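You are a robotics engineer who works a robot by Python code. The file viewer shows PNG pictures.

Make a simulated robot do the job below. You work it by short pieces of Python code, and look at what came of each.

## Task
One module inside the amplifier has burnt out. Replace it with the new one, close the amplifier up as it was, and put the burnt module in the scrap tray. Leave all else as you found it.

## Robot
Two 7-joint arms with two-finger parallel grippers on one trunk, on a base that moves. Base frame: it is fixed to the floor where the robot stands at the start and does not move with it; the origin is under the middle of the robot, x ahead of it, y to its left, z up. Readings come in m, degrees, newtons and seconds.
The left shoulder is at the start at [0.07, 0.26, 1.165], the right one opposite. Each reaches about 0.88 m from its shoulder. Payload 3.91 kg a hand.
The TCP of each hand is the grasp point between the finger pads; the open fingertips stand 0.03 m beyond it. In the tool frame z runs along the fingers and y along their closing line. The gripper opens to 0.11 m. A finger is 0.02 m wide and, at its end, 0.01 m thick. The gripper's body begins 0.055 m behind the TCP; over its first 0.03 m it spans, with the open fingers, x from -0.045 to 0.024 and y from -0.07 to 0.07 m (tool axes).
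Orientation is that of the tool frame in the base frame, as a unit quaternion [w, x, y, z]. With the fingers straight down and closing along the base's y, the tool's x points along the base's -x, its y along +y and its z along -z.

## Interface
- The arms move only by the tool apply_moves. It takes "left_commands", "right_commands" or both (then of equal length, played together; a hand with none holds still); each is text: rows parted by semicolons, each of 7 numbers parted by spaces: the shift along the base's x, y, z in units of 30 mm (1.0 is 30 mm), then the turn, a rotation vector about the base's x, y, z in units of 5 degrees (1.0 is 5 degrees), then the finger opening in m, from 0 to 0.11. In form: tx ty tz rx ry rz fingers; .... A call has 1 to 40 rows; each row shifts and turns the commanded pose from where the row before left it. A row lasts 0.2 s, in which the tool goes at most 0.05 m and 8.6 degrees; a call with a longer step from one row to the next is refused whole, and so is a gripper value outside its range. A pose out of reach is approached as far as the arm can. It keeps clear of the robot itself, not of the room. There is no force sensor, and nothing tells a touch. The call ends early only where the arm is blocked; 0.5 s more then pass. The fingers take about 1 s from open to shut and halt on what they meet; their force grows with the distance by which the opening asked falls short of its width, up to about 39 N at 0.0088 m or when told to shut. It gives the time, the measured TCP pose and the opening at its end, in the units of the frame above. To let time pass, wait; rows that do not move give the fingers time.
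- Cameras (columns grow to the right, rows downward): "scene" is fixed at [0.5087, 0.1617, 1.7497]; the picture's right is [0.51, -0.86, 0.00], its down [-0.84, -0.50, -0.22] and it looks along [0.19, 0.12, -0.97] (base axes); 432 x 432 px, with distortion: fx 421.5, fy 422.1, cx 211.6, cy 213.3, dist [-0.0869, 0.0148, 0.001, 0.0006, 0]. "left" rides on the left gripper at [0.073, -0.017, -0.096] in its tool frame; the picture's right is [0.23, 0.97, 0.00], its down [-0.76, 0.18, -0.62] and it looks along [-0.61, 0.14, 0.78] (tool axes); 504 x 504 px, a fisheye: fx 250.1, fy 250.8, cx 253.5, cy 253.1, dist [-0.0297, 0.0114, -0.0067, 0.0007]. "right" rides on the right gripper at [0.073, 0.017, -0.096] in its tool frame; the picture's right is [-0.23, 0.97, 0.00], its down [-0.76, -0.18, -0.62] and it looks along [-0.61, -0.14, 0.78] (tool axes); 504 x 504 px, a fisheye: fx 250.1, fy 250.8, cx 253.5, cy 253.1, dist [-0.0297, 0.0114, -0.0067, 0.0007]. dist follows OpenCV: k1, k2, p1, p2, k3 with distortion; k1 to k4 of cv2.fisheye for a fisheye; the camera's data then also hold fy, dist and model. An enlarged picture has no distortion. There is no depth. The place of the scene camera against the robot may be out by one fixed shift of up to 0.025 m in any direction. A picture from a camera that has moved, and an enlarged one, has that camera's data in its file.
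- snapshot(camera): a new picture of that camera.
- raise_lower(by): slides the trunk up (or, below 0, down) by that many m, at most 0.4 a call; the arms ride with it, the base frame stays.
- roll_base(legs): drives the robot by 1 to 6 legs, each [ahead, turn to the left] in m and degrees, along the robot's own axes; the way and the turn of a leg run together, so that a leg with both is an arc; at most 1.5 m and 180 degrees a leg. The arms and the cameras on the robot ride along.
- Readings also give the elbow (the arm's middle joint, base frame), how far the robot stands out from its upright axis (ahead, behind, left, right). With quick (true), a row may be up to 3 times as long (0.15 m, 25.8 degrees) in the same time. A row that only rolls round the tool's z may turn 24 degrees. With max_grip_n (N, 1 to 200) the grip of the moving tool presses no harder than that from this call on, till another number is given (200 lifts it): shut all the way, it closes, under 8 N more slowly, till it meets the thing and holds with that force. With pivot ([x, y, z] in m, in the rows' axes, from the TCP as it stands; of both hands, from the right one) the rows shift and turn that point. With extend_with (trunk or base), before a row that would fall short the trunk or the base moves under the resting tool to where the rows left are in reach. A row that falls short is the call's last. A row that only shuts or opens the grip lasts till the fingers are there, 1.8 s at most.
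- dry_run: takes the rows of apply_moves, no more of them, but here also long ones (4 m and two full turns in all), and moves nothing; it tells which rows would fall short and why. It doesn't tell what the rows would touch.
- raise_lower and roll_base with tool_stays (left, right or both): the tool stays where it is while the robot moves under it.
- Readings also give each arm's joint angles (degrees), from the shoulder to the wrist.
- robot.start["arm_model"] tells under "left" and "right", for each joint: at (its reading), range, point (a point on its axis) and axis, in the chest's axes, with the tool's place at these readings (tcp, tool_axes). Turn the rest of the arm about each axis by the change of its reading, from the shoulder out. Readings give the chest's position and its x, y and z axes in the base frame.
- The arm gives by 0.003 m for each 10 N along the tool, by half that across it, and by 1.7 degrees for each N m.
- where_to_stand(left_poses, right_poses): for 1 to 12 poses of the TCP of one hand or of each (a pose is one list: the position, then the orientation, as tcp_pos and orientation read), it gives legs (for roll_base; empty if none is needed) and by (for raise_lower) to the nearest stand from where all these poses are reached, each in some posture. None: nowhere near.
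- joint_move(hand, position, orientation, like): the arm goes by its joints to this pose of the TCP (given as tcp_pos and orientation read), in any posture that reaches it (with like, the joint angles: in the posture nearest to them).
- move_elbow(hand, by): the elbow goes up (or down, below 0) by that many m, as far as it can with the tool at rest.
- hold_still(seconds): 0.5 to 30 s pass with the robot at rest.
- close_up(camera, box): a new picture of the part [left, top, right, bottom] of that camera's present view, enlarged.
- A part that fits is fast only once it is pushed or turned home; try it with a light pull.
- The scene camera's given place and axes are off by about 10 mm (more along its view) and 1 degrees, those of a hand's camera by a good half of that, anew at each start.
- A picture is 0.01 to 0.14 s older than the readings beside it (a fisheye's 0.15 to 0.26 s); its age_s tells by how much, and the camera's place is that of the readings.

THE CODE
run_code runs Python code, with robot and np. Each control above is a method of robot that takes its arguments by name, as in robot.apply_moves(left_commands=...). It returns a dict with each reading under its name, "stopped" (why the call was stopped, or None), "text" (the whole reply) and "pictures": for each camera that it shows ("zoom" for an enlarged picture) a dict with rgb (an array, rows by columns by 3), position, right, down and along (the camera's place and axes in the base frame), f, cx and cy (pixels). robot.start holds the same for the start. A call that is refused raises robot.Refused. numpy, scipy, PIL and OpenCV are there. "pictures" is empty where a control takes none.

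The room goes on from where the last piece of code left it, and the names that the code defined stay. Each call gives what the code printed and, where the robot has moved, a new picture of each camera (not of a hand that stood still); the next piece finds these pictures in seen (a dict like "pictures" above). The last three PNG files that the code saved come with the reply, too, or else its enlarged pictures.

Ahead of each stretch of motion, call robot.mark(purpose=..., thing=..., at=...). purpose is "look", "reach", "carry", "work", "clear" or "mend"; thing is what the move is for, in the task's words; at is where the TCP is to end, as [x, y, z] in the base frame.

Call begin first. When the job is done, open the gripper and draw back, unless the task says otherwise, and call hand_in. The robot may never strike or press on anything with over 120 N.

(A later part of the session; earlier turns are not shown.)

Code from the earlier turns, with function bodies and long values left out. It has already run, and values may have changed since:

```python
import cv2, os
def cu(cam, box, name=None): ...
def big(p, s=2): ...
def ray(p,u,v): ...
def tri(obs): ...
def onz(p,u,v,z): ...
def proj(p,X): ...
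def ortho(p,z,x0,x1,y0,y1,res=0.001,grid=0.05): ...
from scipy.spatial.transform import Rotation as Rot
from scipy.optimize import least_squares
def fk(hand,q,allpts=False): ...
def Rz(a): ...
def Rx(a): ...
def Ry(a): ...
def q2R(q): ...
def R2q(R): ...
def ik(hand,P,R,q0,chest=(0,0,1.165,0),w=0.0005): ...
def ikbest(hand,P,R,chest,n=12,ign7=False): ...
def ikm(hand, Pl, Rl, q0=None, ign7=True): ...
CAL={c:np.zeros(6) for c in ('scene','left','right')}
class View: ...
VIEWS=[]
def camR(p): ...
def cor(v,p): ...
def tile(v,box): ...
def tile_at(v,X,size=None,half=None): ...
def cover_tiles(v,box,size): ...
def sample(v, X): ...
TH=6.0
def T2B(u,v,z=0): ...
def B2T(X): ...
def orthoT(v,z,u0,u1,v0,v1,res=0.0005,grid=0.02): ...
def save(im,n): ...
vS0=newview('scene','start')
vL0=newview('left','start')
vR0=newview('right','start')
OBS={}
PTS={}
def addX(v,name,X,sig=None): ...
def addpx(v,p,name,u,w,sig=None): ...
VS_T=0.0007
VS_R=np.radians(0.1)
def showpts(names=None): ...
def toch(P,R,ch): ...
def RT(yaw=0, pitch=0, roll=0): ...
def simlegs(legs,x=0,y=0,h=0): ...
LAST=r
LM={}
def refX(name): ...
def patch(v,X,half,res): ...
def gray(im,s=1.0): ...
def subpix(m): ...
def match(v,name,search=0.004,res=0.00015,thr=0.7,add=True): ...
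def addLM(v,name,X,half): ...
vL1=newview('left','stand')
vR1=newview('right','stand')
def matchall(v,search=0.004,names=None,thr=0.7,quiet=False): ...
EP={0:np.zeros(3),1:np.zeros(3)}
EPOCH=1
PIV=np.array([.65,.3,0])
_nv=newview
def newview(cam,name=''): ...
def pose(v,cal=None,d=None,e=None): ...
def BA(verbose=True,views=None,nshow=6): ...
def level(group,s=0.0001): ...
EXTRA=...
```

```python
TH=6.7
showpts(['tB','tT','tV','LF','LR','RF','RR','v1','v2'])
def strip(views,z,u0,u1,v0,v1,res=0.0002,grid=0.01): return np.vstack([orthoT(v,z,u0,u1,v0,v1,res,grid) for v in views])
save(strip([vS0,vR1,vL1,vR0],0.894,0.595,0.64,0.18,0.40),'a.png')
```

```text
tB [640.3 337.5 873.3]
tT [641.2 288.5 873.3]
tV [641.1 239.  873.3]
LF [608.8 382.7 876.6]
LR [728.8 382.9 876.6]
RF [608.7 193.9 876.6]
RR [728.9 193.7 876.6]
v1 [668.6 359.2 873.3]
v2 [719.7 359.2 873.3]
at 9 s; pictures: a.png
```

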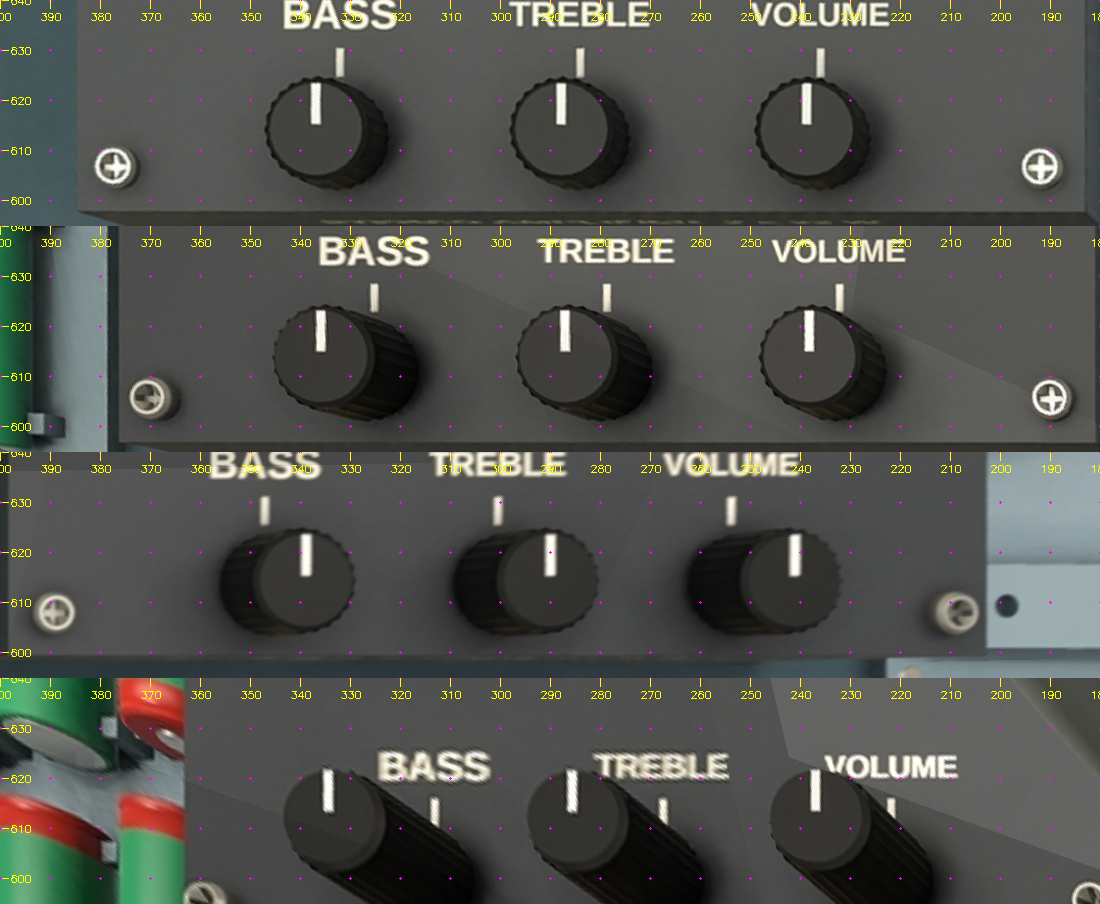

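```python
for n,v in dict(kB=0.337,kT=0.2879,kV=0.2387).items():
    addLM(vS0,n,T2B(.6194,v,.894),.0055);PTS[n][2]=.8915;PTS[n]=refX(n)
for v in (vL1,vR1,vR0): matchall(v,0.002,['kB','kT','kV'])
BA(False);showpts(['kB','kT','kV'])
save(np.hstack([orthoT(v,0.826,0.58,0.82,-0.18,-0.10,0.0003,0.02) for v in (vS0,vR1,vL0,vR0)]),'a.png')
```

```text
3 left kB 0.96 (-0.0,0.0); kT 0.95 (0.0,0.1); kV 0.94 (0.0,0.1)
4 right kB 0.99 (-0.1,-0.2); kT 0.98 (-0.0,-0.1); kV 0.98 (-0.0,-0.0)
2 right kB 0.94 (-0.1,-0.0); kT 0.93 (-0.1,-0.1); kV 0.87 (-0.2,0.1)
kB [619.7 337.7 891.5]
kT [619.7 288.5 891.5]
kV [619.7 239.2 891.6]
at 9 s; pictures: a.png
```

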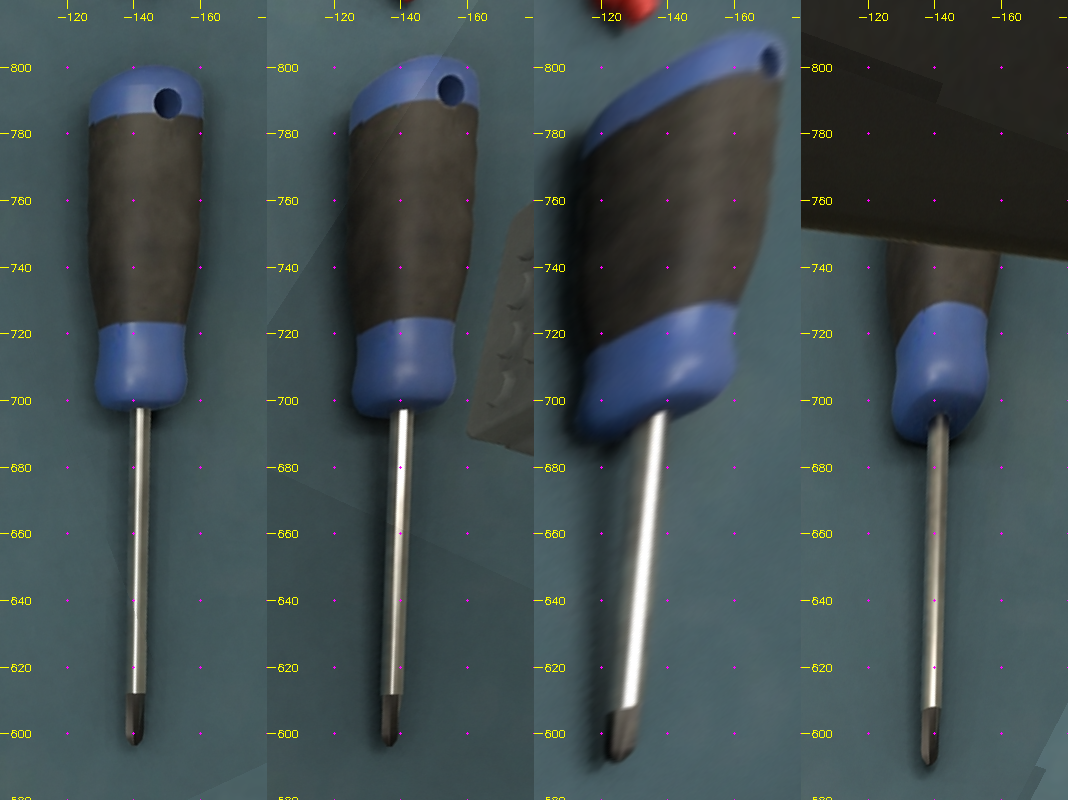

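```python
CMD={};GRIP={'left':0.11,'right':0.11};LOG=[]
def chest(r=None):
    r=r or LAST;a=np.array(r['chest axes']);c=r['chest position'];return (c[0],c[1],c[2],np.degrees(np.arctan2(a[0][1],a[0][0])))
def W2R(P,R=None):
    # world (stand 1) -> frame of present readings
    e=EP[EPOCH];Q=Rot.from_rotvec([0,0,e[2]]).as_matrix();p=Q.T@(np.array(P)-PIV-[e[0],e[1],0])+PIV
    return p if R is None else (p,Q.T@R)
def R2W(P,R=None):
    e=EP[EPOCH];Q=Rot.from_rotvec([0,0,e[2]]).as_matrix();p=Q@(np.array(P)-PIV)+PIV+[e[0],e[1],0]
    return p if R is None else (p,Q@R)
def meas(h,r=None):
    r=r or LAST;q=np.array(r[h+'_orientation']);return R2W(np.array(r[h+'_tcp_pos']),q2R(q/np.linalg.norm(q)))
def report(r,hands):
    global LAST;LAST=r
    if r['stopped']: print('STOPPED:',r['stopped'])
    for h in hands:
        p,R=meas(h);P,Rc=CMD[h]
        print(h,'t=%.1f'%r['t'],'cmdT',(B2T(P)*1e3).round(1),'err',(B2T(p-P)*1e3).round(1),'rot',np.degrees(B2T(Rot.from_matrix(R@Rc.T).as_rotvec())).round(2),'grip',r[h+'_grip_width'],'q',r[h+'_joint angles'],'chest z',r['chest position'][2])
        LOG.append((r['t'],h,P.copy(),Rc.copy(),p,R))
def jmove(h,P,R,like=None):
    p,Rr=W2R(P,R)
    if like is None: like,m,e=ikm(h,*toch(p,Rr,chest()));print('like',like.round(),m,e)
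    r=robot.joint_move(hand=h,position=[float(a) for a in p],orientation=R2q(Rr),like=[float(a) for a in like])
    CMD[h]=(np.array(P,float),R.copy());report(r,[h]);return r
P=T2B(.716,-.1425,.98);robot.mark(purpose='reach',thing='screwdriver',at=P.tolist())
r=jmove('right',P,RT());print(r['text'][:200])
P=T2B(.6147,.3376,1.0);robot.mark(purpose='reach',thing='bass knob',at=P.tolist())
r=jmove('left',P,RT());print(r['text'])
```

```text
like [ 104.   13. -125.   78.  -62.   20.  -36.] 22.148934743455797 4.10620121113424e-07
right t=11.8 cmdT [ 716.  -142.5  980. ] err [0.5 1.6 0.6] rot [ 0.11 -0.01 -0.05] grip 0.11 q [103.1, 13.3, -122.9, 77.3, -63.3, 18.8, -36.8] chest z 1.2642
t: 11.8
left_tcp_pos: [0.6019, 0.5948, 1.175]
left_orientation: [0.0, 0.042, 0.999, -0.001]
left_grip_width: 0.11
left_joint angles: [-22.4, 130.6, 22.1, 112.3, -68.6, 31.5, 134.3]
left_elbow: [0.3769
like [ 113.   40. -125.  130.  -64.    1.    7.] 13.59241080022474 2.0611864992230374e-06
left t=16.7 cmdT [ 614.7  337.6 1000. ] err [-0.3  0.6  0.9] rot [ 0.22 -0.13 -0.16] grip 0.11 q [111.8, 40.4, -122.4, 130.6, -66.1, 1.2, 7.0] chest z 1.2645
t: 16.7
left_tcp_pos: [0.5707, 0.4076, 1.0009]
left_orientation: [-0.002, 0.998, 0.057, 0.001]
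left_grip_width: 0.11
left_joint angles: [111.8, 40.4, -122.4, 130.6, -66.1, 1.2, 7.0]
left_elbow: [0.5351, 0.6189, 1.3617]
right_tcp_pos: [0.728, -0.0563, 0.9805]
right_orientation: [0.0, 0.998, 0.06, 0.0]
right_grip_width: 0.11
right_joint angles: [103.1, 13.3, -122.9, 77.3, -63.3, 18.8, -36.9]
right_elbow: [0.5501, -0.1925, 1.3334]
trunk travel left (down, up): [-0.774, 0.166]
robot x, y, heading: [0.1348, 0.1666, -4.7]
stands out: [0.708, 0.284, 0.564, 0.404]
chest position: [0.1388, 0.1634, 1.2645]
chest axes: [[0.9965, -0.0837, -0.0002], [0.0837, 0.9965, 0.0], [0.0002, 0.0, 1.0]]
at 17 s; pictures: scene, right, left
```

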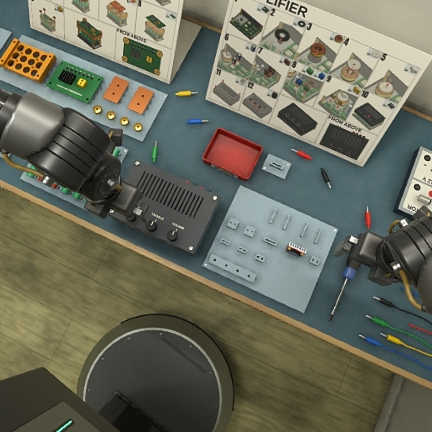

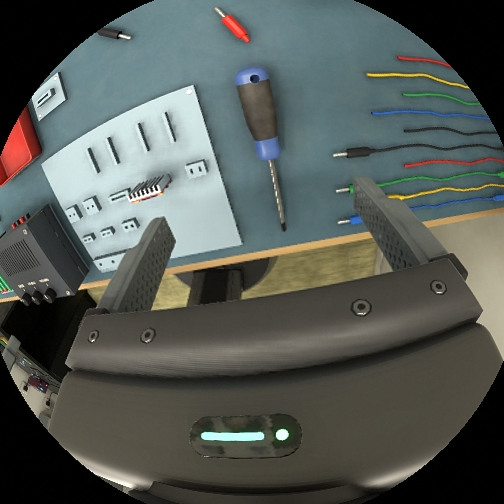

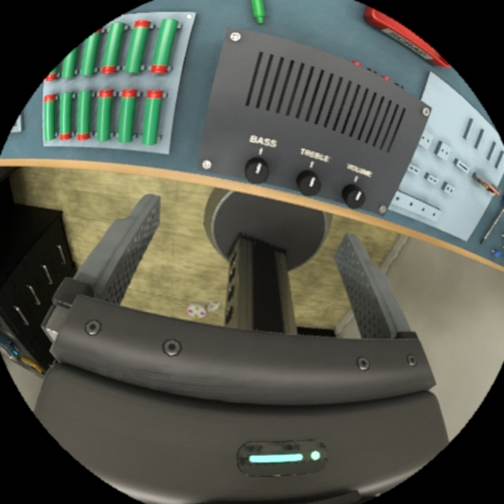

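```python
def visible(v,X,margin=8):
    q=cor(v,v.full);u,w=proj(q,X)[0];N=q['rgb'].shape[0]
    if not(margin<u<N-margin and margin<w<N-margin): return False
    return v.cam=='scene' or (w<310 and np.hypot(u-253,w-253)<275)
def look(cam,name='',names=None,search=0.003,thr=0.88,quiet=False):
    v=newview(cam,name)
    if cam in CMD:
        v.cmd=(CMD[cam][0].copy(),CMD[cam][1].copy());v.meas=meas(cam);v.grip=LAST[cam+'_grip_width']
    ns=[n for n in (LM if names is None else names) if visible(v,PTS[n])]
    for n in ns:
        q=cor(v,v.full);u,w=proj(q,PTS[n])[0];need=(LM[n][1]+0.003)/np.linalg.norm(PTS[n]-q['position'])*q['f']
        if not any(b[0]<u-need and u+need<b[2] and b[1]<w-need and w+need<b[3] for b in [t['box'] for t in v.tiles]):
            tile_at(v,PTS[n],size=max(q['rgb'].shape[0]/6,need*2.4))
    if ns: matchall(v,search,ns,thr,quiet)
    return v
vL2=look('left','hover',search=0.008);vR2=look('right','hover',search=0.008)
for v in (vL2,vR2):
    P,R=v.cmd;print((R.T@(v.t0-P)*1e3).round(1),(R.T@v.R0).T.round(4))
    P,R=v.meas;print((R.T@(v.t0-P)*1e3).round(1),(R.T@v.R0).T.round(4))
BA()
```

```text
5 left tB 0.98 (0.8,-5.8); tT 0.98 (0.3,-5.6); tV 0.98 (-0.3,-5.1); v1 0.99 (1.1,-6.2); v2 0.99 (1.2,-6.9); v3 0.97 (-1.1,-6.2); v4 0.98 (-0.8,-5.5); h1 0.97 (-1.3,-3.1); h2 0.97 (-1.5,-2.5); h3 0.97 (-1.8,-2.0); h4 0.96 (-2.1,-1.4); c1 0.91 (-2.0,-4.6); c2 0.96 (-2.6,-3.8); f1 0.97 (-1.7,-3.7); f2 0.97 (-2.2,-3.0); rl 0.93 (-2.8,-2.0); tm 0.51 (2.0,1.8); pin1 0.51 (-7.3,-6.4); kB 0.97 (0.9,-5.7); kT 0.96 (0.3,-5.5); kV 0.96 (-0.2,-5.0)
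6 right tB 0.16 (6.7,-0.9); tT 0.00 (-8.1,4.8); tV 0.16 (-7.9,1.3); v3 0.00 (8.1,2.5); v4 0.00 (8.1,2.5); h1 0.33 (-2.6,7.3); h2 0.37 (1.2,7.0); h3 0.00 (7.5,-8.1); h4 0.42 (-7.8,-4.0); c1 0.21 (-5.4,6.1); c2 0.43 (4.3,-2.9); f1 0.33 (5.3,-7.8); f2 0.00 (4.9,-8.1); rl 0.38 (-4.2,-6.0); tm 0.32 (0.8,0.7); pin1 0.45 (5.8,-7.5); pin2 0.52 (-3.4,-0.6); pin3 0.36 (-5.6,4.8); pin4 0.46 (-5.0,-0.3); kB 0.31 (7.9,-6.0); kT 0.20 (0.2,-3.4); kV 0.31 (-4.3,-4.5)
[ 71.3 -14.5 -97. ] [[ 0.2244  0.9745  0.0023]
 [-0.7627  0.1771 -0.622 ]
 [-0.6065  0.1379  0.783 ]]
[ 71.8 -14.4 -95.9] [[ 0.2272  0.9738 -0.001 ]
 [-0.7608  0.1769 -0.6244]
 [-0.6079  0.1426  0.7811]]
[ 73.5  16.6 -94.7] [[-0.2238  0.9746 -0.0011]
 [-0.762  -0.1757 -0.6233]
 [-0.6076 -0.1387  0.782 ]]
[ 73.   18.5 -94.2] [[-0.2269  0.9739 -0.0011]
 [-0.7615 -0.1781 -0.6233]
 [-0.6072 -0.1406  0.782 ]]
rms 0.30 n 127 bad []
scene [ 0.18 -0.09 -0.48] [-3.9 14.4 -4.7] sd [0.13 0.13 0.24] [2.3 2.3 4. ]
left [-0.07  0.22  0.42] [-4.1 -2.3 -0.4] sd [0.07 0.16 0.2 ] [0.7 1.8 2.3]
right [0.32 0.22 0.3 ] [-1.5  3.7  1.5] sd [0.11 0.17 0.2 ] [1.8 2.2 2.4]
epochs {0: [1.94, 5.38, -0.19]}
 view 1 left start [-0.12  0.01 -0.1 ] [ 0.1 -0.4 -0.4]
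 view 2 right start [0.01 0.03 0.1 ] [-0.1  0.5  0.2]
 view 3 left stand [-0.01  0.02 -0.37] [-0.1  0.4  0.3]
 view 4 right stand [ 0.02 -0.02 -0.11] [ 0.1 -0.6 -0.2]
 view 5 left hover [-0.16  0.01  0.45] [-0.   0.1  0.1]
at 17 s; pictures: 124_zoom.png, 125_zoom.png, 126_zoom.png
```

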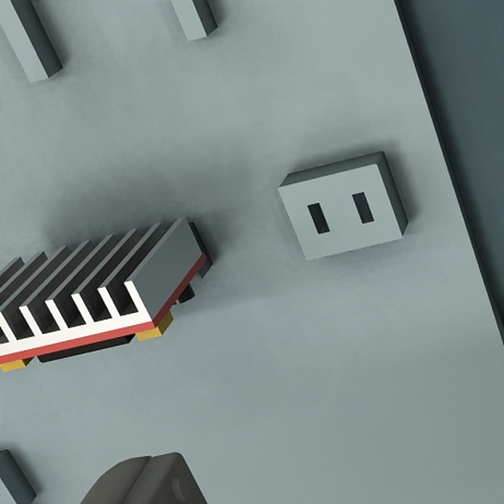

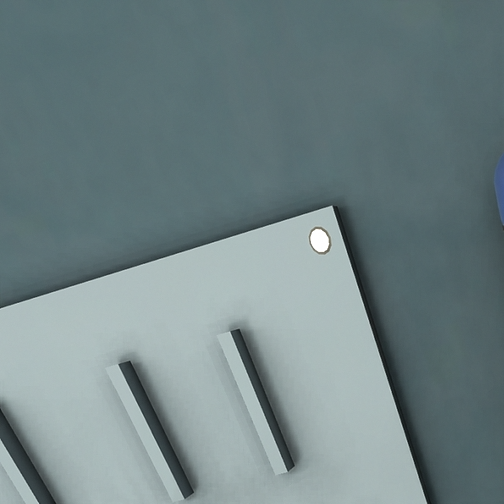

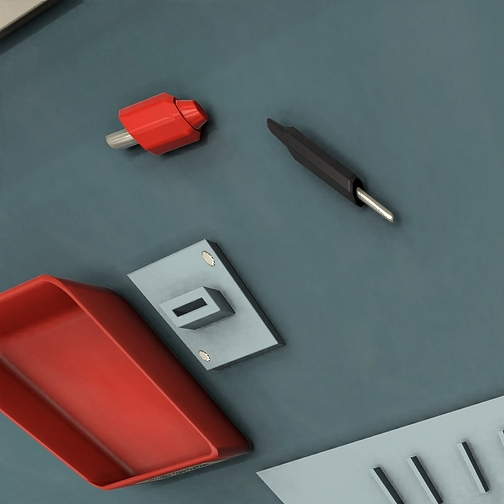

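```python
matchall(vR2,0.02,['tm','c1','c2','rl','f1','f2','pin2','h4','h3','pin3','pin4'],thr=0.8)
save(orthoT(vR2,0.824,0.58,0.9,-0.2,0.18,0.0004,0.02),'a.png')
```

```text
6 right tm 0.97 (13.0,-16.6); c1 0.61 (13.0,-11.6); c2 0.00 (12.9,-20.1); rl 0.95 (13.8,-19.0); f1 0.00 (13.9,-20.1); f2 0.97 (13.8,-19.9); pin2 0.93 (11.2,-11.9); h4 0.45 (-9.4,1.4); h3 0.98 (14.8,7.1); pin3 0.54 (4.5,-16.9); pin4 0.75 (9.6,-16.0)
at 17 s; pictures: a.png
```

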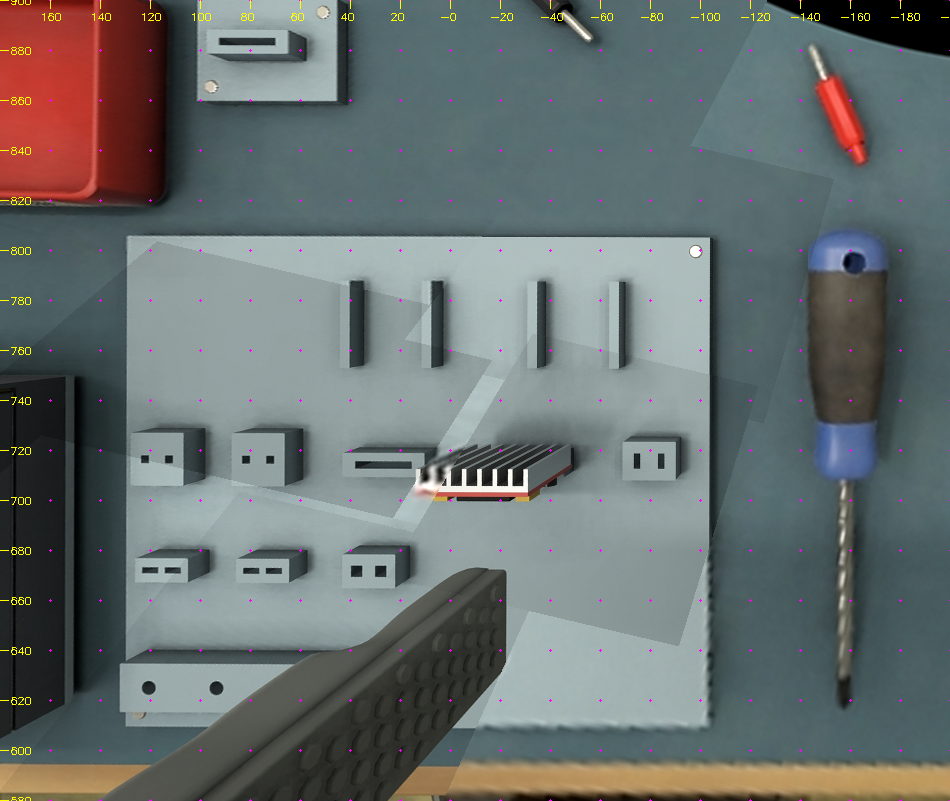

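```python
OBS.pop((6,'h3'),None)
BA()
for v in (vR2,vL2): matchall(v,0.003,thr=0.88)
BA();showpts(['tB','LF','RR','h1','tm','kB'])
def drawpts(p,Xs,s=2,col=(255,0,255)):
    im=np.array(big(p,s))
    for u,w in proj(p,np.array(Xs)): cv2.drawMarker(im,(int(round((u+.5)*s-.5)),int(round((w+.5)*s-.5))),col,cv2.MARKER_CROSS,12,1)
    return im
def fingerpts(v,g=None):
    P,R=v.cmd;g=v.grip if g is None else g
    return [P+R@np.array([x,s*g/2,z]) for s in(-1,1) for x in(-.01,.01) for z in (.03,0)]
ims=[]
for v,bx in ((vL2,[[100,180,184,264],[310,220,394,304]]),(vR2,[[110,200,194,284],[330,165,414,249]])):
    ims.append(np.hstack([drawpts(cor(v,tile(v,b)),fingerpts(v),1) for b in bx]))
save(np.vstack(ims),'a.png')
```

```text
rms 0.31 n 132 bad []
scene [ 0.11 -0.1  -1.01] [  1.1  12.8 -13.6] sd [0.12 0.12 0.09] [1.9 2.  2.9]
left [-0.07  0.51  0.  ] [-2.9 -4.  -0.2] sd [0.07 0.08 0.09] [0.5 1.8 2.2]
right [ 0.29  0.41 -0.15] [-6.   7.5  3.6] sd [0.1  0.09 0.1 ] [0.6 1.9 2.2]
epochs {0: [0.44, 1.7, -0.18]}
 view 1 left start [-0.13 -0.   -0.1 ] [ 0.2 -0.4 -0.4]
 view 2 right start [0.06 0.1  0.12] [-0.2  0.4 -0.7]
 view 3 left stand [-0.05 -0.   -0.36] [0.  0.3 1.3]
 view 4 right stand [ 0.06 -0.02 -0.06] [ 0.1 -0.5 -0. ]
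 view 5 left hover [-0.2  -0.03  0.48] [ 0.3  0.  -0.9]
 view 6 right hover [ 0.09  0.08 -0.04] [-0.3  0.1  0.8]
6 right tB 0.89 (0.7,-1.0); tT 0.85 (0.7,-0.8); tV 0.83 (0.7,-0.8); v1 0.96 (0.7,-1.4); v2 0.78 (0.2,-1.7); v3 0.97 (0.6,-1.2); v4 0.95 (0.6,-1.0); h1 0.98 (-0.1,0.2); h2 0.98 (-0.1,0.2); h3 0.43 (2.1,2.6); h4 0.00 (3.0,1.2); c1 0.97 (0.1,-0.4); c2 0.99 (0.1,-0.3); f1 0.97 (0.1,-0.1); f2 0.97 (0.0,-0.0); rl 0.95 (-0.0,-0.1); tm 0.98 (0.0,0.0); pin1 0.00 (-3.1,3.1); pin2 0.95 (0.0,0.0); pin3 0.41 (-0.2,2.5); pin4 0.32 (-2.0,3.0); kB 0.83 (0.9,-1.1); kT 0.91 (0.9,-0.8); kV 0.92 (0.9,-0.7)
5 left tB 0.99 (-0.0,0.0); tT 0.99 (0.0,-0.0); tV 0.99 (-0.0,0.0); v1 0.99 (0.0,0.0); v2 0.99 (0.1,0.0); v3 0.97 (0.0,-0.2); v4 0.98 (-0.0,-0.1); h1 0.98 (-0.1,-0.0); h2 0.97 (-0.0,0.1); h3 0.97 (-0.0,0.1); h4 0.97 (-0.0,0.2); c1 0.92 (0.0,-0.1); c2 0.98 (-0.0,-0.0); f1 0.97 (-0.0,-0.0); f2 0.97 (-0.0,0.0); rl 0.93 (-0.1,0.1); tm 0.34 (-2.3,-0.8); pin1 0.23 (0.8,-2.7); pin2 0.00 (3.1,-2.2); pin3 0.38 (-2.6,2.6); pin4 0.28 (-0.4,-1.1); kB 0.97 (0.0,0.0); kT 0.96 (0.0,-0.0); kV 0.96 (0.0,-0.0)
rms 0.32 n 143 bad []
scene [ 0.03 -0.14 -1.06] [  1.7  11.5 -13.2] sd [0.1  0.1  0.08] [1.6 1.8 2.8]
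left [-0.08  0.53 -0.03] [-3.  -4.1 -0.1] sd [0.07 0.08 0.09] [0.5 1.8 2.2]
right [ 0.4   0.4  -0.24] [-5.7  8.2  3.9] sd [0.08 0.08 0.09] [0.6 1.8 2.2]
epochs {0: [0.38, 1.51, -0.18]}
 view 1 left start [-0.14  0.01 -0.1 ] [ 0.2 -0.4 -0.3]
 view 2 right start [0.08 0.05 0.11] [-0.2  0.4 -0.6]
 view 3 left stand [-0.09  0.03 -0.36] [0.  0.3 1.1]
 view 4 right stand [ 0.07 -0.04 -0.06] [ 0.1 -0.5 -0.2]
 view 5 left hover [-0.26  0.01  0.48] [ 0.3  0.1 -0.9]
 view 6 right hover [ 0.14  0.   -0.02] [-0.3  0.1  0.9]
tB [641.5 332.7 869.8]
LF [609.4 378.2 873.1]
RR [731.8 188.1 873.1]
h1 [614.8 132.7 820.6]
tm [709.8 -71.3 819.5]
kB [620.7 332.7 888.1]
at 17 s; pictures: a.png
```

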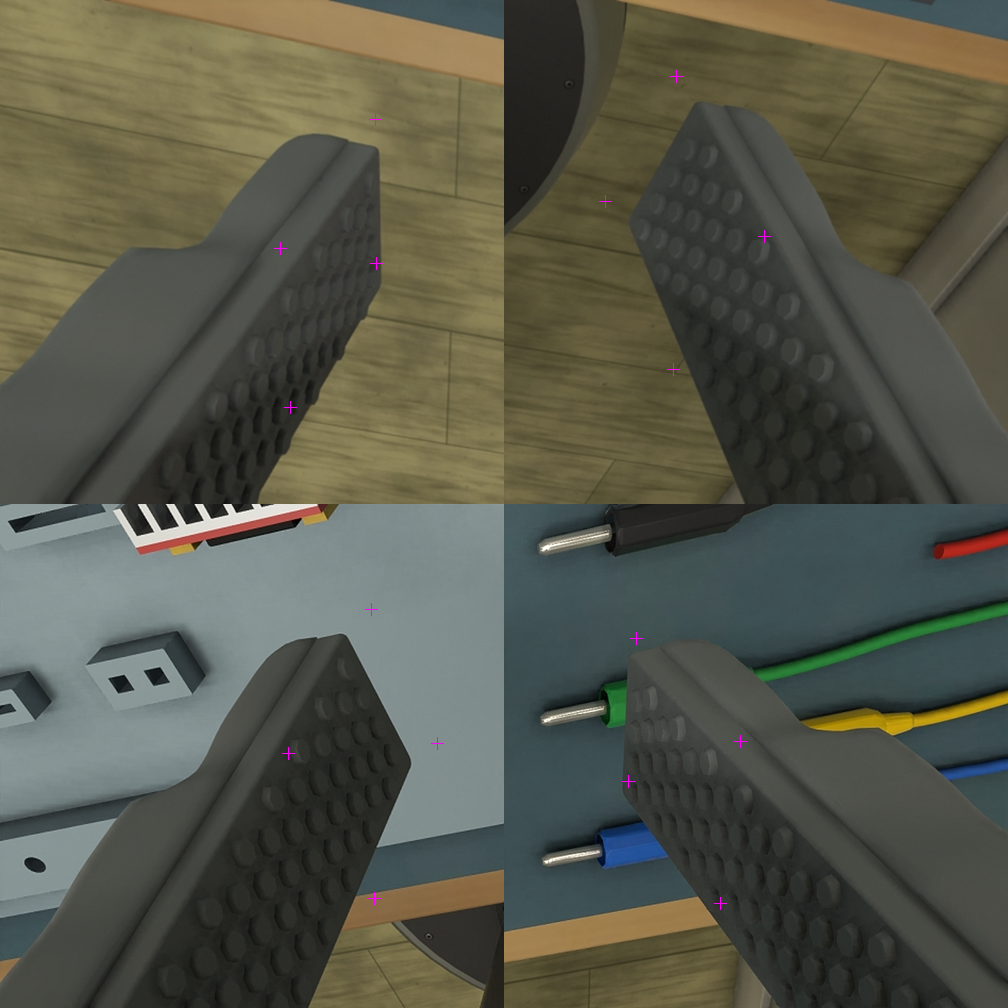

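```python
FT={('left',-1):vL2.tiles[-2],('left',1):vL2.tiles[-1],('right',-1):vR2.tiles[-2],('right',1):vR2.tiles[-1]}
FO={('left',-1):(230,100),('left',1):(90,70),('right',-1):(210,100),('right',1):(80,110)}
def crop(p,x,y,n=220,s=2,gain=1.8):
    im=np.clip(p['rgb'][y:y+n,x:x+n].astype(float)*gain,0,255).astype(np.uint8);return cv2.resize(im,None,fx=s,fy=s,interpolation=cv2.INTER_CUBIC)
save(np.vstack([np.hstack([crop(FT[(h,s)],*FO[(h,s)],250) for s in(-1,1)]) for h in('left','right')]),'a.png')
```

```text
at 17 s; pictures: a.png
```

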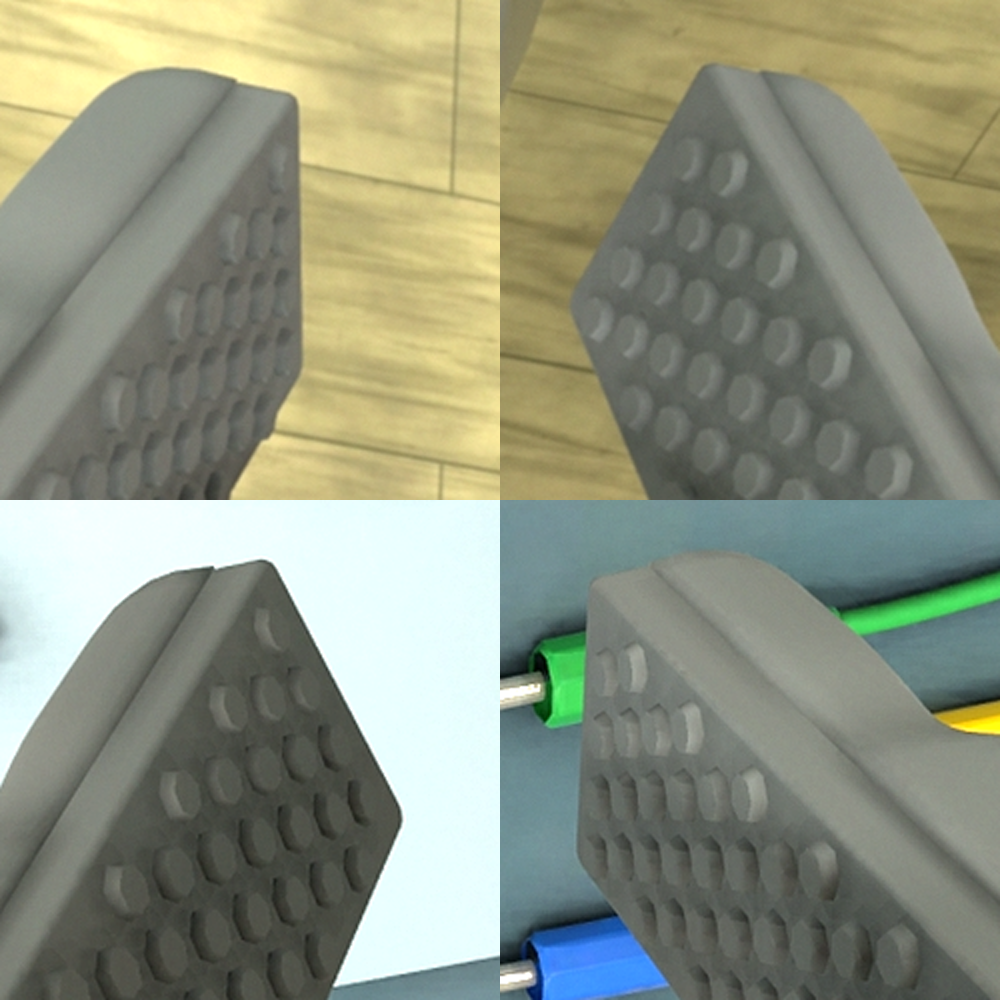

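```python
def orth(M):
    u,s,vt=np.linalg.svd(M);return u@vt
MNT={'left':(orth(np.array([[.2270,.9739,0],[-.7612,.1774,-.6238],[-.6075,.1416,.7816]]).T),np.array([.073,-.017,-.096])),
     'right':(orth(np.array([[-.2270,.9739,0],[-.7612,-.1774,-.6238],[-.6075,-.1416,.7816]]).T),np.array([.073,.017,-.096]))}
def usecmd(v,sig=(0.1,0.0004)):
    P,R=W2R(*v.cmd) if v.ep==EPOCH else v.cmd
    if not hasattr(v,'t0r'): v.t0r,v.R0r=v.t0,v.R0
    v.R0=R@MNT[v.cam][0];v.t0=P+R@MNT[v.cam][1];v.sig=sig;v.d=np.zeros(6)
for v in (vL2,vR2): usecmd(v)
def camray(p,u,w):
    d=np.array([(u-p['cx'])/p['f'],(w-p['cy'])/p['f'],1]);return d/np.linalg.norm(d)
FOBS=[]
for k,pp in {('left',-1):((298,96),(303,368)),('left',1):((208,61),(69,303)),('right',-1):((270,58),(404,320)),('right',1):((91,79),(76,362))}.items():
    for sx,(a,b) in zip((1,-1),pp): FOBS.append((k[0],sx,k[1],camray(FT[k],FO[k][0]+(a+.5)/2-.5,FO[k][1]+(b+.5)/2-.5)))
FG=np.array([.0095,.0555,.03])
def mount(cam,c=None):
    c=CAL[cam] if c is None else c;R,t=MNT[cam];return R@Rot.from_rotvec(c[:3]).as_matrix(),t+R@c[3:]
def BA(verbose=True,views=None,nshow=6):
    global FG
    obs={k:o for k,o in OBS.items() if views is None or k[0] in views}
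    cnt={}
    for (i,n) in obs: cnt[n]=cnt.get(n,0)+1
    names=[n for n in cnt if cnt[n]>=2];obs={k:o for k,o in obs.items() if k[1] in names}
    vids=sorted({i for i,n in obs if VIEWS[i].cam!='scene'});cams=['scene','left','right'];eps=[e for e in EP if e!=1]
    x0=np.r_[np.concatenate([CAL[c] for c in cams]),FG,np.concatenate([EP[e] for e in eps]),np.concatenate([VIEWS[i].d for i in vids]),np.concatenate([PTS[n] for n in names])]
    ov=21+3*len(eps);op=ov+6*len(vids);keys=list(obs);allv=sorted({i for i,n in obs})
    D=np.array([obs[k][0] for k in keys]);SG=np.array([obs[k][1] for k in keys])
    e1=np.cross(D,[0.3,1,0.1]);e1/=np.linalg.norm(e1,axis=1)[:,None];e2=np.cross(D,e1)
    vi=np.array([allv.index(k[0]) for k in keys]);pi=np.array([names.index(k[1]) for k in keys]);cache={}
    def res(x):
        Rs=[];ts=[]
        for i in allv:
            v=VIEWS[i];c=cams.index(v.cam);d=x[ov+6*vids.index(i):][:6] if i in vids else np.zeros(6)
            e=x[21+3*eps.index(v.ep):][:3] if v.ep in eps else np.zeros(3)
            key=(i,x[6*c:6*c+6].tobytes(),d.tobytes(),e.tobytes())
            if key not in cache: cache[key]=pose(v,x[6*c:6*c+6],d,e)
            R,t=cache[key];Rs.append(R);ts.append(t)
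        Rs=np.array(Rs);ts=np.array(ts);P=x[op:].reshape(-1,3)
        c=np.einsum('nji,nj->ni',Rs[vi],P[pi]-ts[vi]);c/=np.linalg.norm(c,axis=1)[:,None]
        return np.stack([(c*e1).sum(1),(c*e2).sum(1)],1)/SG[:,None]
    def fres(x):
        M={h:mount(h,x[6*cams.index(h):][:6]) for h in('left','right')};o=[]
        for h,sx,sy,d in FOBS:
            c=M[h][0].T@(x[18:21]*[sx,sy,1]-M[h][1]);o.append((c/np.linalg.norm(c)-d)/0.0015)
        return np.concatenate(o)
    sg=[getattr(VIEWS[i],'sig',(0.22,0.001)) for i in vids]
    pri=np.r_[[np.radians(.7)]*3,.015,.015,.018,([np.radians(.45)]*3+[.006]*3)*2,.001,.0007,.002,[.004,.004,np.radians(.4)]*len(eps),np.concatenate([[np.radians(a)]*3+[b]*3 for a,b in sg])]
    mu=np.zeros(op);mu[18:21]=[.0097,.0555,.0297]
    def f(x):
        r=res(x).ravel();r=np.sign(r)*np.sqrt(8*(np.sqrt(1+r*r/4)-1))
        P=dict(zip(names,x[op:].reshape(-1,3)));ex=[np.atleast_1d(g(P)) for g in EXTRA]
        return np.concatenate([r,(x[:op]-mu)/pri,fres(x)]+ex)
    s=least_squares(f,x0,x_scale=0.001,method='trf',max_nfev=15,ftol=1e-5)
    x=s.x;FG=x[18:21].copy()
    for k,c in enumerate(cams): CAL[c]=x[6*k:6*k+6].copy()
    for k,e in enumerate(eps): EP[e]=x[21+3*k:24+3*k].copy()
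    for k,i in enumerate(vids): VIEWS[i].d=x[ov+6*k:ov+6*k+6].copy()
    for k,n in enumerate(names): PTS[n]=x[op+3*k:op+3*k+3].copy()
    r=res(x);sd=np.sqrt(np.diag(np.linalg.pinv(s.jac.T@s.jac)))
    if verbose:
        print('rms %.2f'%np.sqrt((r**2).mean()),'n',len(r),'finger',(FG*1e3).round(2),'frms %.2f'%np.sqrt((fres(x)**2).mean()),'bad',[(keys[i],np.round(r[i],1).tolist()) for i in np.where(np.abs(r).max(1)>3.5)[0]])
        for k,c in enumerate(cams): print(c,np.degrees(CAL[c][:3]).round(2),(CAL[c][3:]*1000).round(1),'sd',np.degrees(sd[6*k:6*k+3]).round(2),(sd[6*k+3:6*k+6]*1000).round(1))
        print('epochs',{e:(EP[e]*[1e3,1e3,57.3]).round(2).tolist() for e in eps})
        for i in vids[-nshow:]: print(' view',i,VIEWS[i].cam,VIEWS[i].name,np.degrees(VIEWS[i].d[:3]).round(2),(VIEWS[i].d[3:]*1000).round(1))
    return [keys[i] for i in np.where(np.abs(r).max(1)>3.5)[0]]
BA();showpts(['tB','LF','RF','LR','RR','h1','tm','kB','kT','kV'])
```

```text
rms 0.29 n 143 finger [ 9.6  55.16 29.07] frms 0.36 bad []
scene [-0.01 -0.08 -0.9 ] [  1.   11.5 -12.9] sd [0.11 0.1  0.06] [1.7 1.7 2. ]
left [-0.09  0.51  0.03] [-1.8 -5.2  2.8] sd [0.1  0.08 0.08] [0.3 1.2 1.6]
right [ 0.45  0.45 -0.21] [-4.2  5.7  6.2] sd [0.1  0.09 0.08] [0.3 1.2 1.6]
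epochs {0: [-0.38, 0.34, -0.31]}
 view 1 left start [-0.21  0.06 -0.09] [ 0.1  0.7 -0.2]
 view 2 right start [ 0.   -0.01  0.07] [-0.1 -0.6 -0.1]
 view 3 left stand [-0.15  0.04 -0.49] [0.2 0.9 1.3]
 view 4 right stand [-0.02 -0.08 -0.25] [-0.4 -1.9  0.8]
 view 5 left hover [-0.14 -0.04  0.24] [ 0.3 -0.2 -0.4]
 view 6 right hover [ 0.1   0.01 -0.02] [-0.2  0.4  0.1]
tB [642.2 333.4 865.8]
LF [610.1 379.1 869.1]
RF [610.6 187.7 869.1]
LR [731.7 379.7 869.1]
RR [732.4 187.9 869.1]
h1 [614.8 132.6 816.5]
tm [709.6 -72.5 815.4]
kB [621.3 333.5 884.1]
kT [621.5 283.6 884.1]
kV [621.6 233.6 884. ]
at 17 s; pictures: none, as the robot has not moved
```

```python
from scipy.spatial.transform import Slerp
def rvec(R1,R0): return Rot.from_matrix(R1@R0.T).as_rotvec()
def plan(h,wps,v=0.03,w=7.0,blend=0.02,n=None,ease=True):
    # wps: list of (P,R,g), None = keep. returns list of (P,R,g) per row
    P,R=CMD[h];g=GRIP[h];K=[(P,R,g)]
    for p,r,gg in wps:
        P=P if p is None else np.array(p,float);R=R if r is None else r;g=g if gg is None else gg;K.append((P,R,g))
    seg=[max(np.linalg.norm(b[0]-a[0])/v,np.degrees(np.linalg.norm(rvec(b[1],a[1])))/w,1e-3) for a,b in zip(K,K[1:])]
    S=np.r_[0,np.cumsum(seg)];L=S[-1];sl=Slerp(S,Rot.from_matrix([k[1] for k in K]));PP=np.array([k[0] for k in K])
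    def pos(s): return np.array([np.interp(s,S,PP[:,i]) for i in range(3)])
    def at(s):
        p=pos(s)
        for j in range(1,len(K)-1):
            b=min(blend/v,seg[j-1]/2,seg[j]/2)
            if abs(s-S[j])<b:
                t=(s-S[j]+b)/(2*b);p=(1-t)**2*pos(S[j]-b)+2*t*(1-t)*PP[j]+t*t*pos(S[j]+b)
        return p,sl(min(s,L)).as_matrix(),float(np.interp(s,S,[k[2] for k in K]))
    if n is None: n=max(1,int(np.ceil(L-1e-6))+(2 if ease and L>0.6 else 0))
    wt=np.ones(n)
    if ease and n>=3:
        wt=np.minimum(1,np.minimum((np.arange(n)+1)/2.,(n-np.arange(n))/3.))
    return [at(s) for s in np.cumsum(wt)/wt.sum()*L]
def rowtext(h,path,start=None):
    P,R=W2R(*(start or CMD[h]));out=[]
    for p,r,g in path:
        p,r=W2R(p,r);out.append(' '.join('%.5f'%a for a in np.r_[(p-P)/0.03,np.degrees(rvec(r,R))/5,g]));P,R=p,r
    return '; '.join(out)
def play(paths,**kw):
    n=max(len(p) for p in paths.values())
    paths={h:list(p)+[p[-1]]*(n-len(p)) for h,p in paths.items()}
    for i in range(0,n,40):
        r=robot.apply_moves(**{h+'_commands':rowtext(h,p[i:i+40]) for h,p in paths.items()},**kw)
        for h,p in paths.items():
            e=p[min(i+40,n)-1];CMD[h]=(e[0].copy(),e[1].copy());GRIP[h]=e[2]
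        if r['stopped']: break
    report(r,list(paths));return r
def go(h,wps,v=0.03,w=7.0,blend=0.02,n=None,**kw): return play({h:plan(h,wps,v,w,blend,n)},**kw)
def grip(h,g,**kw): return play({h:[(CMD[h][0],CMD[h][1],g)]},**kw)
def dry(paths):
    r=robot.dry_run(**{h+'_commands':rowtext(h,p[:40]) for h,p in paths.items()});print(r['text']);return r
def mark(purpose,thing,P): robot.mark(purpose=purpose,thing=thing,at=[float(a) for a in W2R(P)])
_look=look
def look(cam,name='',names=None,search=0.003,thr=0.88,quiet=False,free=True):
    v=newview(cam,name)
    if cam in CMD:
        v.cmd=(CMD[cam][0].copy(),CMD[cam][1].copy());v.meas=meas(cam);v.grip=LAST[cam+'_grip_width']
        usecmd(v,(0.15,0.0005) if free else (0.4,0.0015))
    ns=[n for n in (LM if names is None else names) if n not in OFF and visible(v,PTS[n])]
    for n in ns:
        q=cor(v,v.full);u,w=proj(q,PTS[n])[0];need=(LM[n][1]+0.003)/np.linalg.norm(PTS[n]-q['position'])*q['f']
        if not any(b[0]<u-need and u+need<b[2] and b[1]<w-need and w+need<b[3] for b in [t['box'] for t in v.tiles]):
            tile_at(v,PTS[n],size=max(q['rgb'].shape[0]/6,need*2.4))
    if ns: matchall(v,search,ns,thr,quiet)
    return v
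OFF=set()
def KN(n): return PTS[n]+T2B(-0.0051,0,0)
P=KN('kB');P[2]=0.932
mark('reach','bass knob',P)
r=go('left',[(P,RT(),0.036)],v=0.02)
vL3=look('left','pre bass');BA(nshow=3);showpts(['tB','LF','RF','kB','kT','kV'])
save(tile_at(vL3,KN('kB'),size=170)['rgb'],'a.png')
```

```text
left t=18.6 cmdT [616.2 333.5 932. ] err [-1.3  0.6  0.2] rot [ 0.12  0.11 -0.16] grip 0.036 q [101.3, 38.9, -124.0, 125.6, -63.0, -7.7, 3.5] chest z 1.2646
7 left tB 0.99 (-0.2,-0.9); tT 0.98 (0.3,-0.7); tV 0.98 (0.7,-0.7); v1 0.98 (-0.6,-0.7); v2 0.98 (-1.2,-0.1); v3 0.98 (0.8,0.4); v4 0.96 (1.0,-0.2); h1 0.21 (-1.0,-1.2); h2 0.97 (1.6,-2.9); h3 0.00 (1.8,-3.0); h4 0.00 (2.1,-3.0); c1 0.19 (1.9,-1.0); c2 0.97 (2.2,-1.5); f1 0.00 (0.6,3.1); f2 0.97 (2.1,-2.4); rl 0.00 (2.5,-3.0); pin1 0.44 (0.2,-0.1); kB 0.95 (0.1,-1.0); kT 0.96 (0.5,-0.8); kV 0.96 (0.9,-0.9)
rms 0.31 n 156 finger [ 9.62 55.23 29.11] frms 0.32 bad []
scene [-0.03 -0.09 -0.93] [  1.3  11.3 -13.2] sd [0.11 0.1  0.06] [1.6 1.7 2. ]
left [-0.02  0.37  0.06] [-1.4 -5.   2.5] sd [0.09 0.08 0.07] [0.2 1.1 1.6]
right [ 0.43  0.47 -0.21] [-4.3  5.6  6.1] sd [0.1  0.09 0.07] [0.3 1.2 1.6]
epochs {0: [-0.42, 0.3, -0.24]}
 view 5 left hover [-0.24  0.01  0.37] [ 0.1  0.2 -0.7]
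 view 6 right hover [ 0.08 -0.   -0.  ] [-0.1  0.3 -0. ]
 view 7 left pre bass [ 0.33 -0.08 -0.51] [ 0.1 -0.4  0.8]
tB [642.  333.4 865.4]
LF [609.9 379.1 868.8]
RF [610.5 187.6 868.8]
kB [621.1 333.4 883.8]
kT [621.4 283.5 883.8]
kV [621.5 233.5 883.8]
at 19 s; pictures: scene, left, a.png
```

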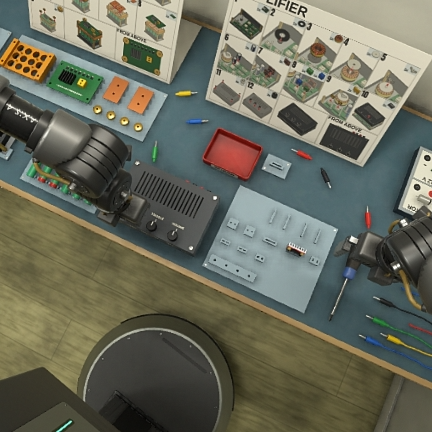

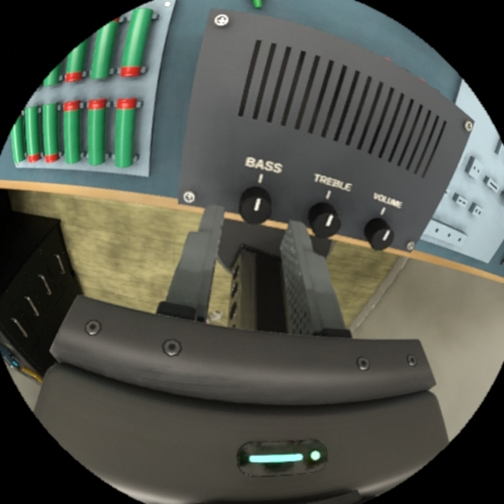

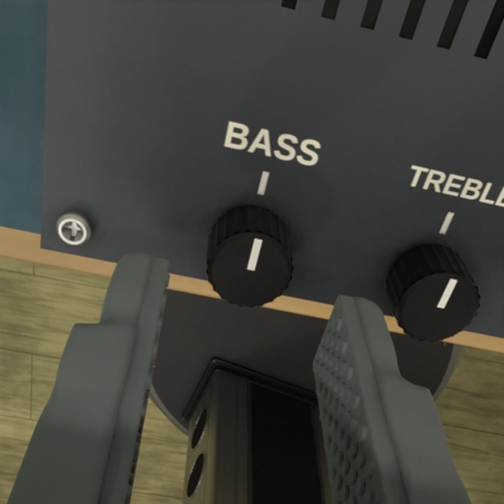

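```python
def tcpvis(v):
    R,t=pose(v);Rm,tm=mount(v.cam);Rt=R@Rm.T;return t-Rt@tm,Rt
def verr(v,pr=True):
    p,R=tcpvis(v);e=B2T(p-v.cmd[0]);w=np.degrees(B2T(rvec(R,v.cmd[1])))
    if pr: print('view',v.id,v.name,'true tcpT',(B2T(p)*1e3).round(1),'err',(e*1e3).round(2),'rot',w.round(2))
    return p-v.cmd[0]
for v in (vL2,vR2,vL3): v.sig=(0.35,0.0007)
for v in (vL0,vR0,vL1,vR1): v.sig=(0.4,0.0012)
BA();showpts(['tB','LF','RF','kB','kT','kV'])
for v in (vL2,vR2,vL3): verr(v)
def pnp(v,pr=True):
    ks=[k for k in OBS if k[0]==v.id and k[1] in PTS and sum(1 for kk in OBS if kk[1]==k[1])>=2]
    D=np.array([OBS[k][0] for k in ks]);SG=np.array([OBS[k][1] for k in ks]);X=np.array([PTS[k[1]] for k in ks])
    pri=np.array([np.radians(v.sig[0])]*3+[v.sig[1]]*3)
    def rs(d):
        R,t=pose(v,None,d);c=(X-t)@R;c/=np.linalg.norm(c,axis=1)[:,None];return (c-D)/SG[:,None]
    def f(d):
        r=rs(d).ravel();r=np.sign(r)*np.sqrt(8*(np.sqrt(1+r*r/4)-1));return np.r_[r,d/pri]
    if len(ks): v.d=least_squares(f,v.d,x_scale=0.001).x
    r=np.linalg.norm(rs(v.d),axis=1) if len(ks) else np.zeros(1)
    bad=[ks[i] for i in np.where(r>4)[0]]
    if bad and len(ks)>len(bad)+2:
        OBS.pop(ks[int(np.argmax(r))]);print('drop',ks[int(np.argmax(r))],r.max().round(1));return pnp(v,pr)
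    if pr: print('pnp n',len(ks),'rms %.2f'%np.sqrt((r**2).mean()),end=' ')
    return verr(v,pr)
def loc(cam,name='',names=None,free=True,search=0.004,pr=True):
    v=look(cam,name,names,search=search,quiet=True);v.sig=(0.35,0.0007) if free else (0.6,0.002);v.q=LAST[cam+'_joint angles'];pnp(v,False)
    ns=[n for n in (LM if names is None else names) if n not in OFF and visible(v,PTS[n])]
    if ns: matchall(v,0.0015,ns,0.88,True)
    v.err=pnp(v,pr);return v
```

```text
rms 0.27 n 156 finger [ 9.63 55.27 29.13] frms 0.29 bad []
scene [-0.05 -0.1  -0.97] [  1.5  10.9 -12.7] sd [0.12 0.11 0.09] [1.7 1.8 2.2]
left [0.02 0.22 0.08] [-1.  -4.9  2.4] sd [0.16 0.13 0.1 ] [0.4 1.2 1.6]
right [ 0.41  0.57 -0.18] [-4.5  5.6  6. ] sd [0.18 0.16 0.11] [0.5 1.2 1.6]
epochs {0: [0.12, 0.31, -0.2]}
 view 2 right start [-0.11  0.06 -0.01] [-0.3 -0.3 -0.3]
 view 3 left stand [-0.01  0.   -0.2 ] [0.3 0.2 0.6]
 view 4 right stand [-0.13 -0.03 -0.23] [ 0.1 -1.9  0.6]
 view 5 left hover [-0.42  0.05  0.54] [ 0.1  0.5 -1.1]
 view 6 right hover [ 0.17 -0.04 -0.01] [-0.2  0.4  0. ]
 view 7 left pre bass [ 0.24 -0.12 -0.38] [-0.  -0.3  0.9]
tB [642.1 333.1 865.8]
LF [610.  378.7 869.1]
RF [610.7 187.4 869.1]
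kB [621.2 333.2 884.1]
kT [621.5 283.3 884.1]
kV [621.7 233.3 884.1]
view 5 hover true tcpT [614.9 336.8 999.2] err [ 0.2  -0.84 -0.81] rot [-0.41  0.1   0.54]
view 6 hover true tcpT [ 716.  -141.8  980. ] err [-0.03  0.68 -0.02] rot [ 0.17 -0.06 -0.01]
view 7 pre bass true tcpT [616.2 334.1 932.7] err [0.03 0.59 0.68] rot [ 0.23 -0.14 -0.38]
at 19 s; pictures: none, as the robot has not moved
```

```python
KC={n:KN(n).copy() for n in('kB','kT','kV')};ZTOP=PTS['tB'][2]
P=KC['kB'].copy();P[2]=ZTOP+0.0032+0.029;P-=verr(vL3)
mark('reach','bass knob',P)
go('left',[(P,RT(),0.034)],v=0.015)
grip('left',0.0)
vg=loc('left','grip bass',free=False)
def knobshot(v): 
    p,R=tcpvis(v);return tile_at(v,p+R@np.array([0,0,.025]),size=130)['rgb']
ia=knobshot(vg)
KG={'kB':(CMD['left'][0].copy(),vg)}
OFF.add('kB')
P2=P+[0,0,0.012];mark('work','bass knob',P2)
go('left',[(P2,None,None)],n=4)
v2=loc('left','pull bass',free=False);ib=knobshot(v2)
save(np.hstack([ia,ib]),'a.png')
```

```text
view 7 pre bass true tcpT [616.2 334.1 932.7] err [0.03 0.59 0.68] rot [ 0.23 -0.14 -0.38]
left t=20.2 cmdT [616.1 332.6 897.3] err [-1.3 -0.4  1.2] rot [-0.34  0.02 -0.05] grip 0.0336 q [96.5, 37.9, -125.6, 122.3, -59.8, -11.6, 0.9] chest z 1.2651
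left t=21.0 cmdT [616.1 332.6 897.3] err [-1.4  0.5 -1.3] rot [ 0.12  0.11 -0.16] grip 0.0208 q [96.6, 37.8, -125.7, 122.3, -60.1, -11.6, 1.1] chest z 1.2651
pnp n 16 rms 0.21 view 8 grip bass true tcpT [615.9 333.  898.3] err [-0.22  0.45  1.02] rot [ 0.05 -0.21 -0.26]
left t=22.1 cmdT [616.1 332.6 909.3] err [ 0.4  0.2 -0.9] rot [ 0.12  0.11 -0.28] grip 0.0208 q [98.2, 38.2, -125.1, 123.1, -61.0, -10.2, 1.5] chest z 1.2652
pnp n 15 rms 0.21 view 9 pull bass true tcpT [616.9 332.  909.5] err [ 0.78 -0.55  0.22] rot [ 0.11 -0.23 -0.3 ]
at 22 s; pictures: scene, left, a.png
```

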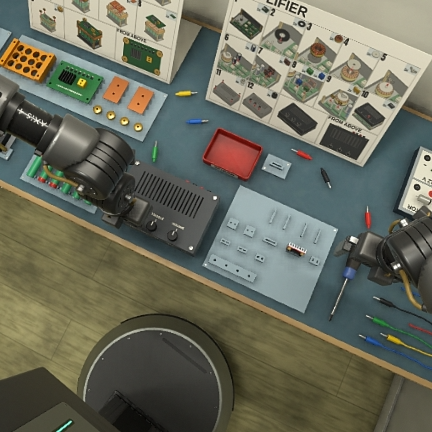

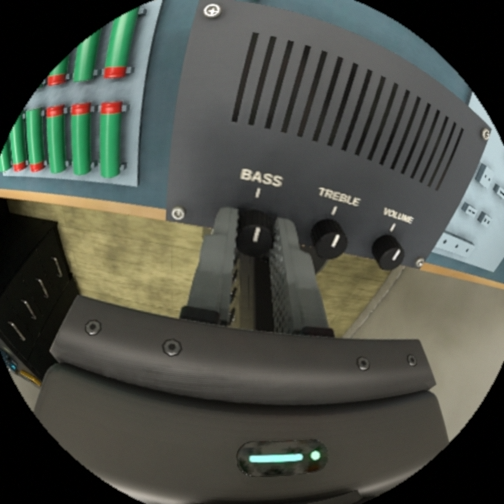

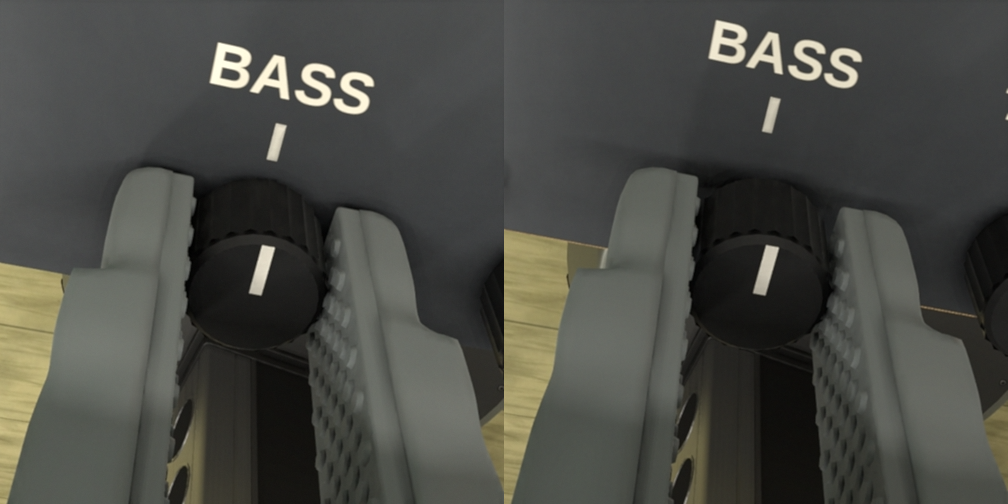

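```python
def edge_u(v,z,v0,v1,u0=0.555,u1=0.59):
    im=orthoT(v,z,u0,u1,v0,v1,0.0001,0).astype(float).mean(1);s=im[:,0]-im[:,2];g=np.convolve(np.diff(s),np.ones(9),'same');i=np.argmax(g[10:-10])+10
    return u1-(i+.5)*0.0001
vS1=newview('scene','knob1');cover_tiles(vS1,[130,110,270,200],72)
for z in (0.800,0.805,0.810):
    print(z,[round(edge_u(v,z,a,a+.01)*1e3,1) for v,a in((vS0,.2),(vS0,0.0),(vR1,.2),(vR1,0.),(vL2,.2),(vL2,.1),(vR2,-.15),(vR0,0),(vL0,.3))])
showpts(['pin1','pin2','h1','tm'])
save(orthoT(vS0,0.805,0.72,0.92,0.12,0.42,0.0003,0.02),'a.png')
```

```text
0.8 [np.float64(570.8), np.float64(571.6), np.float64(570.8), np.float64(571.6), np.float64(570.4), np.float64(570.8), np.float64(573.6), np.float64(571.6), np.float64(570.6)]
0.805 [np.float64(570.4), np.float64(571.4), np.float64(570.4), np.float64(571.4), np.float64(572.6), np.float64(573.0), np.float64(577.4), np.float64(569.2), np.float64(568.2)]
0.81 [np.float64(570.2), np.float64(571.0), np.float64(570.2), np.float64(571.0), np.float64(574.6), np.float64(575.2), np.float64(580.3), np.float64(566.6), np.float64(565.9)]
pin1 [597.8 147.2 807.4]
pin2 [796.3 -89.3 807.7]
h1 [614.9 132.3 816.7]
tm [709.9 -72.6 815.7]
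at 22 s; pictures: a.png
```

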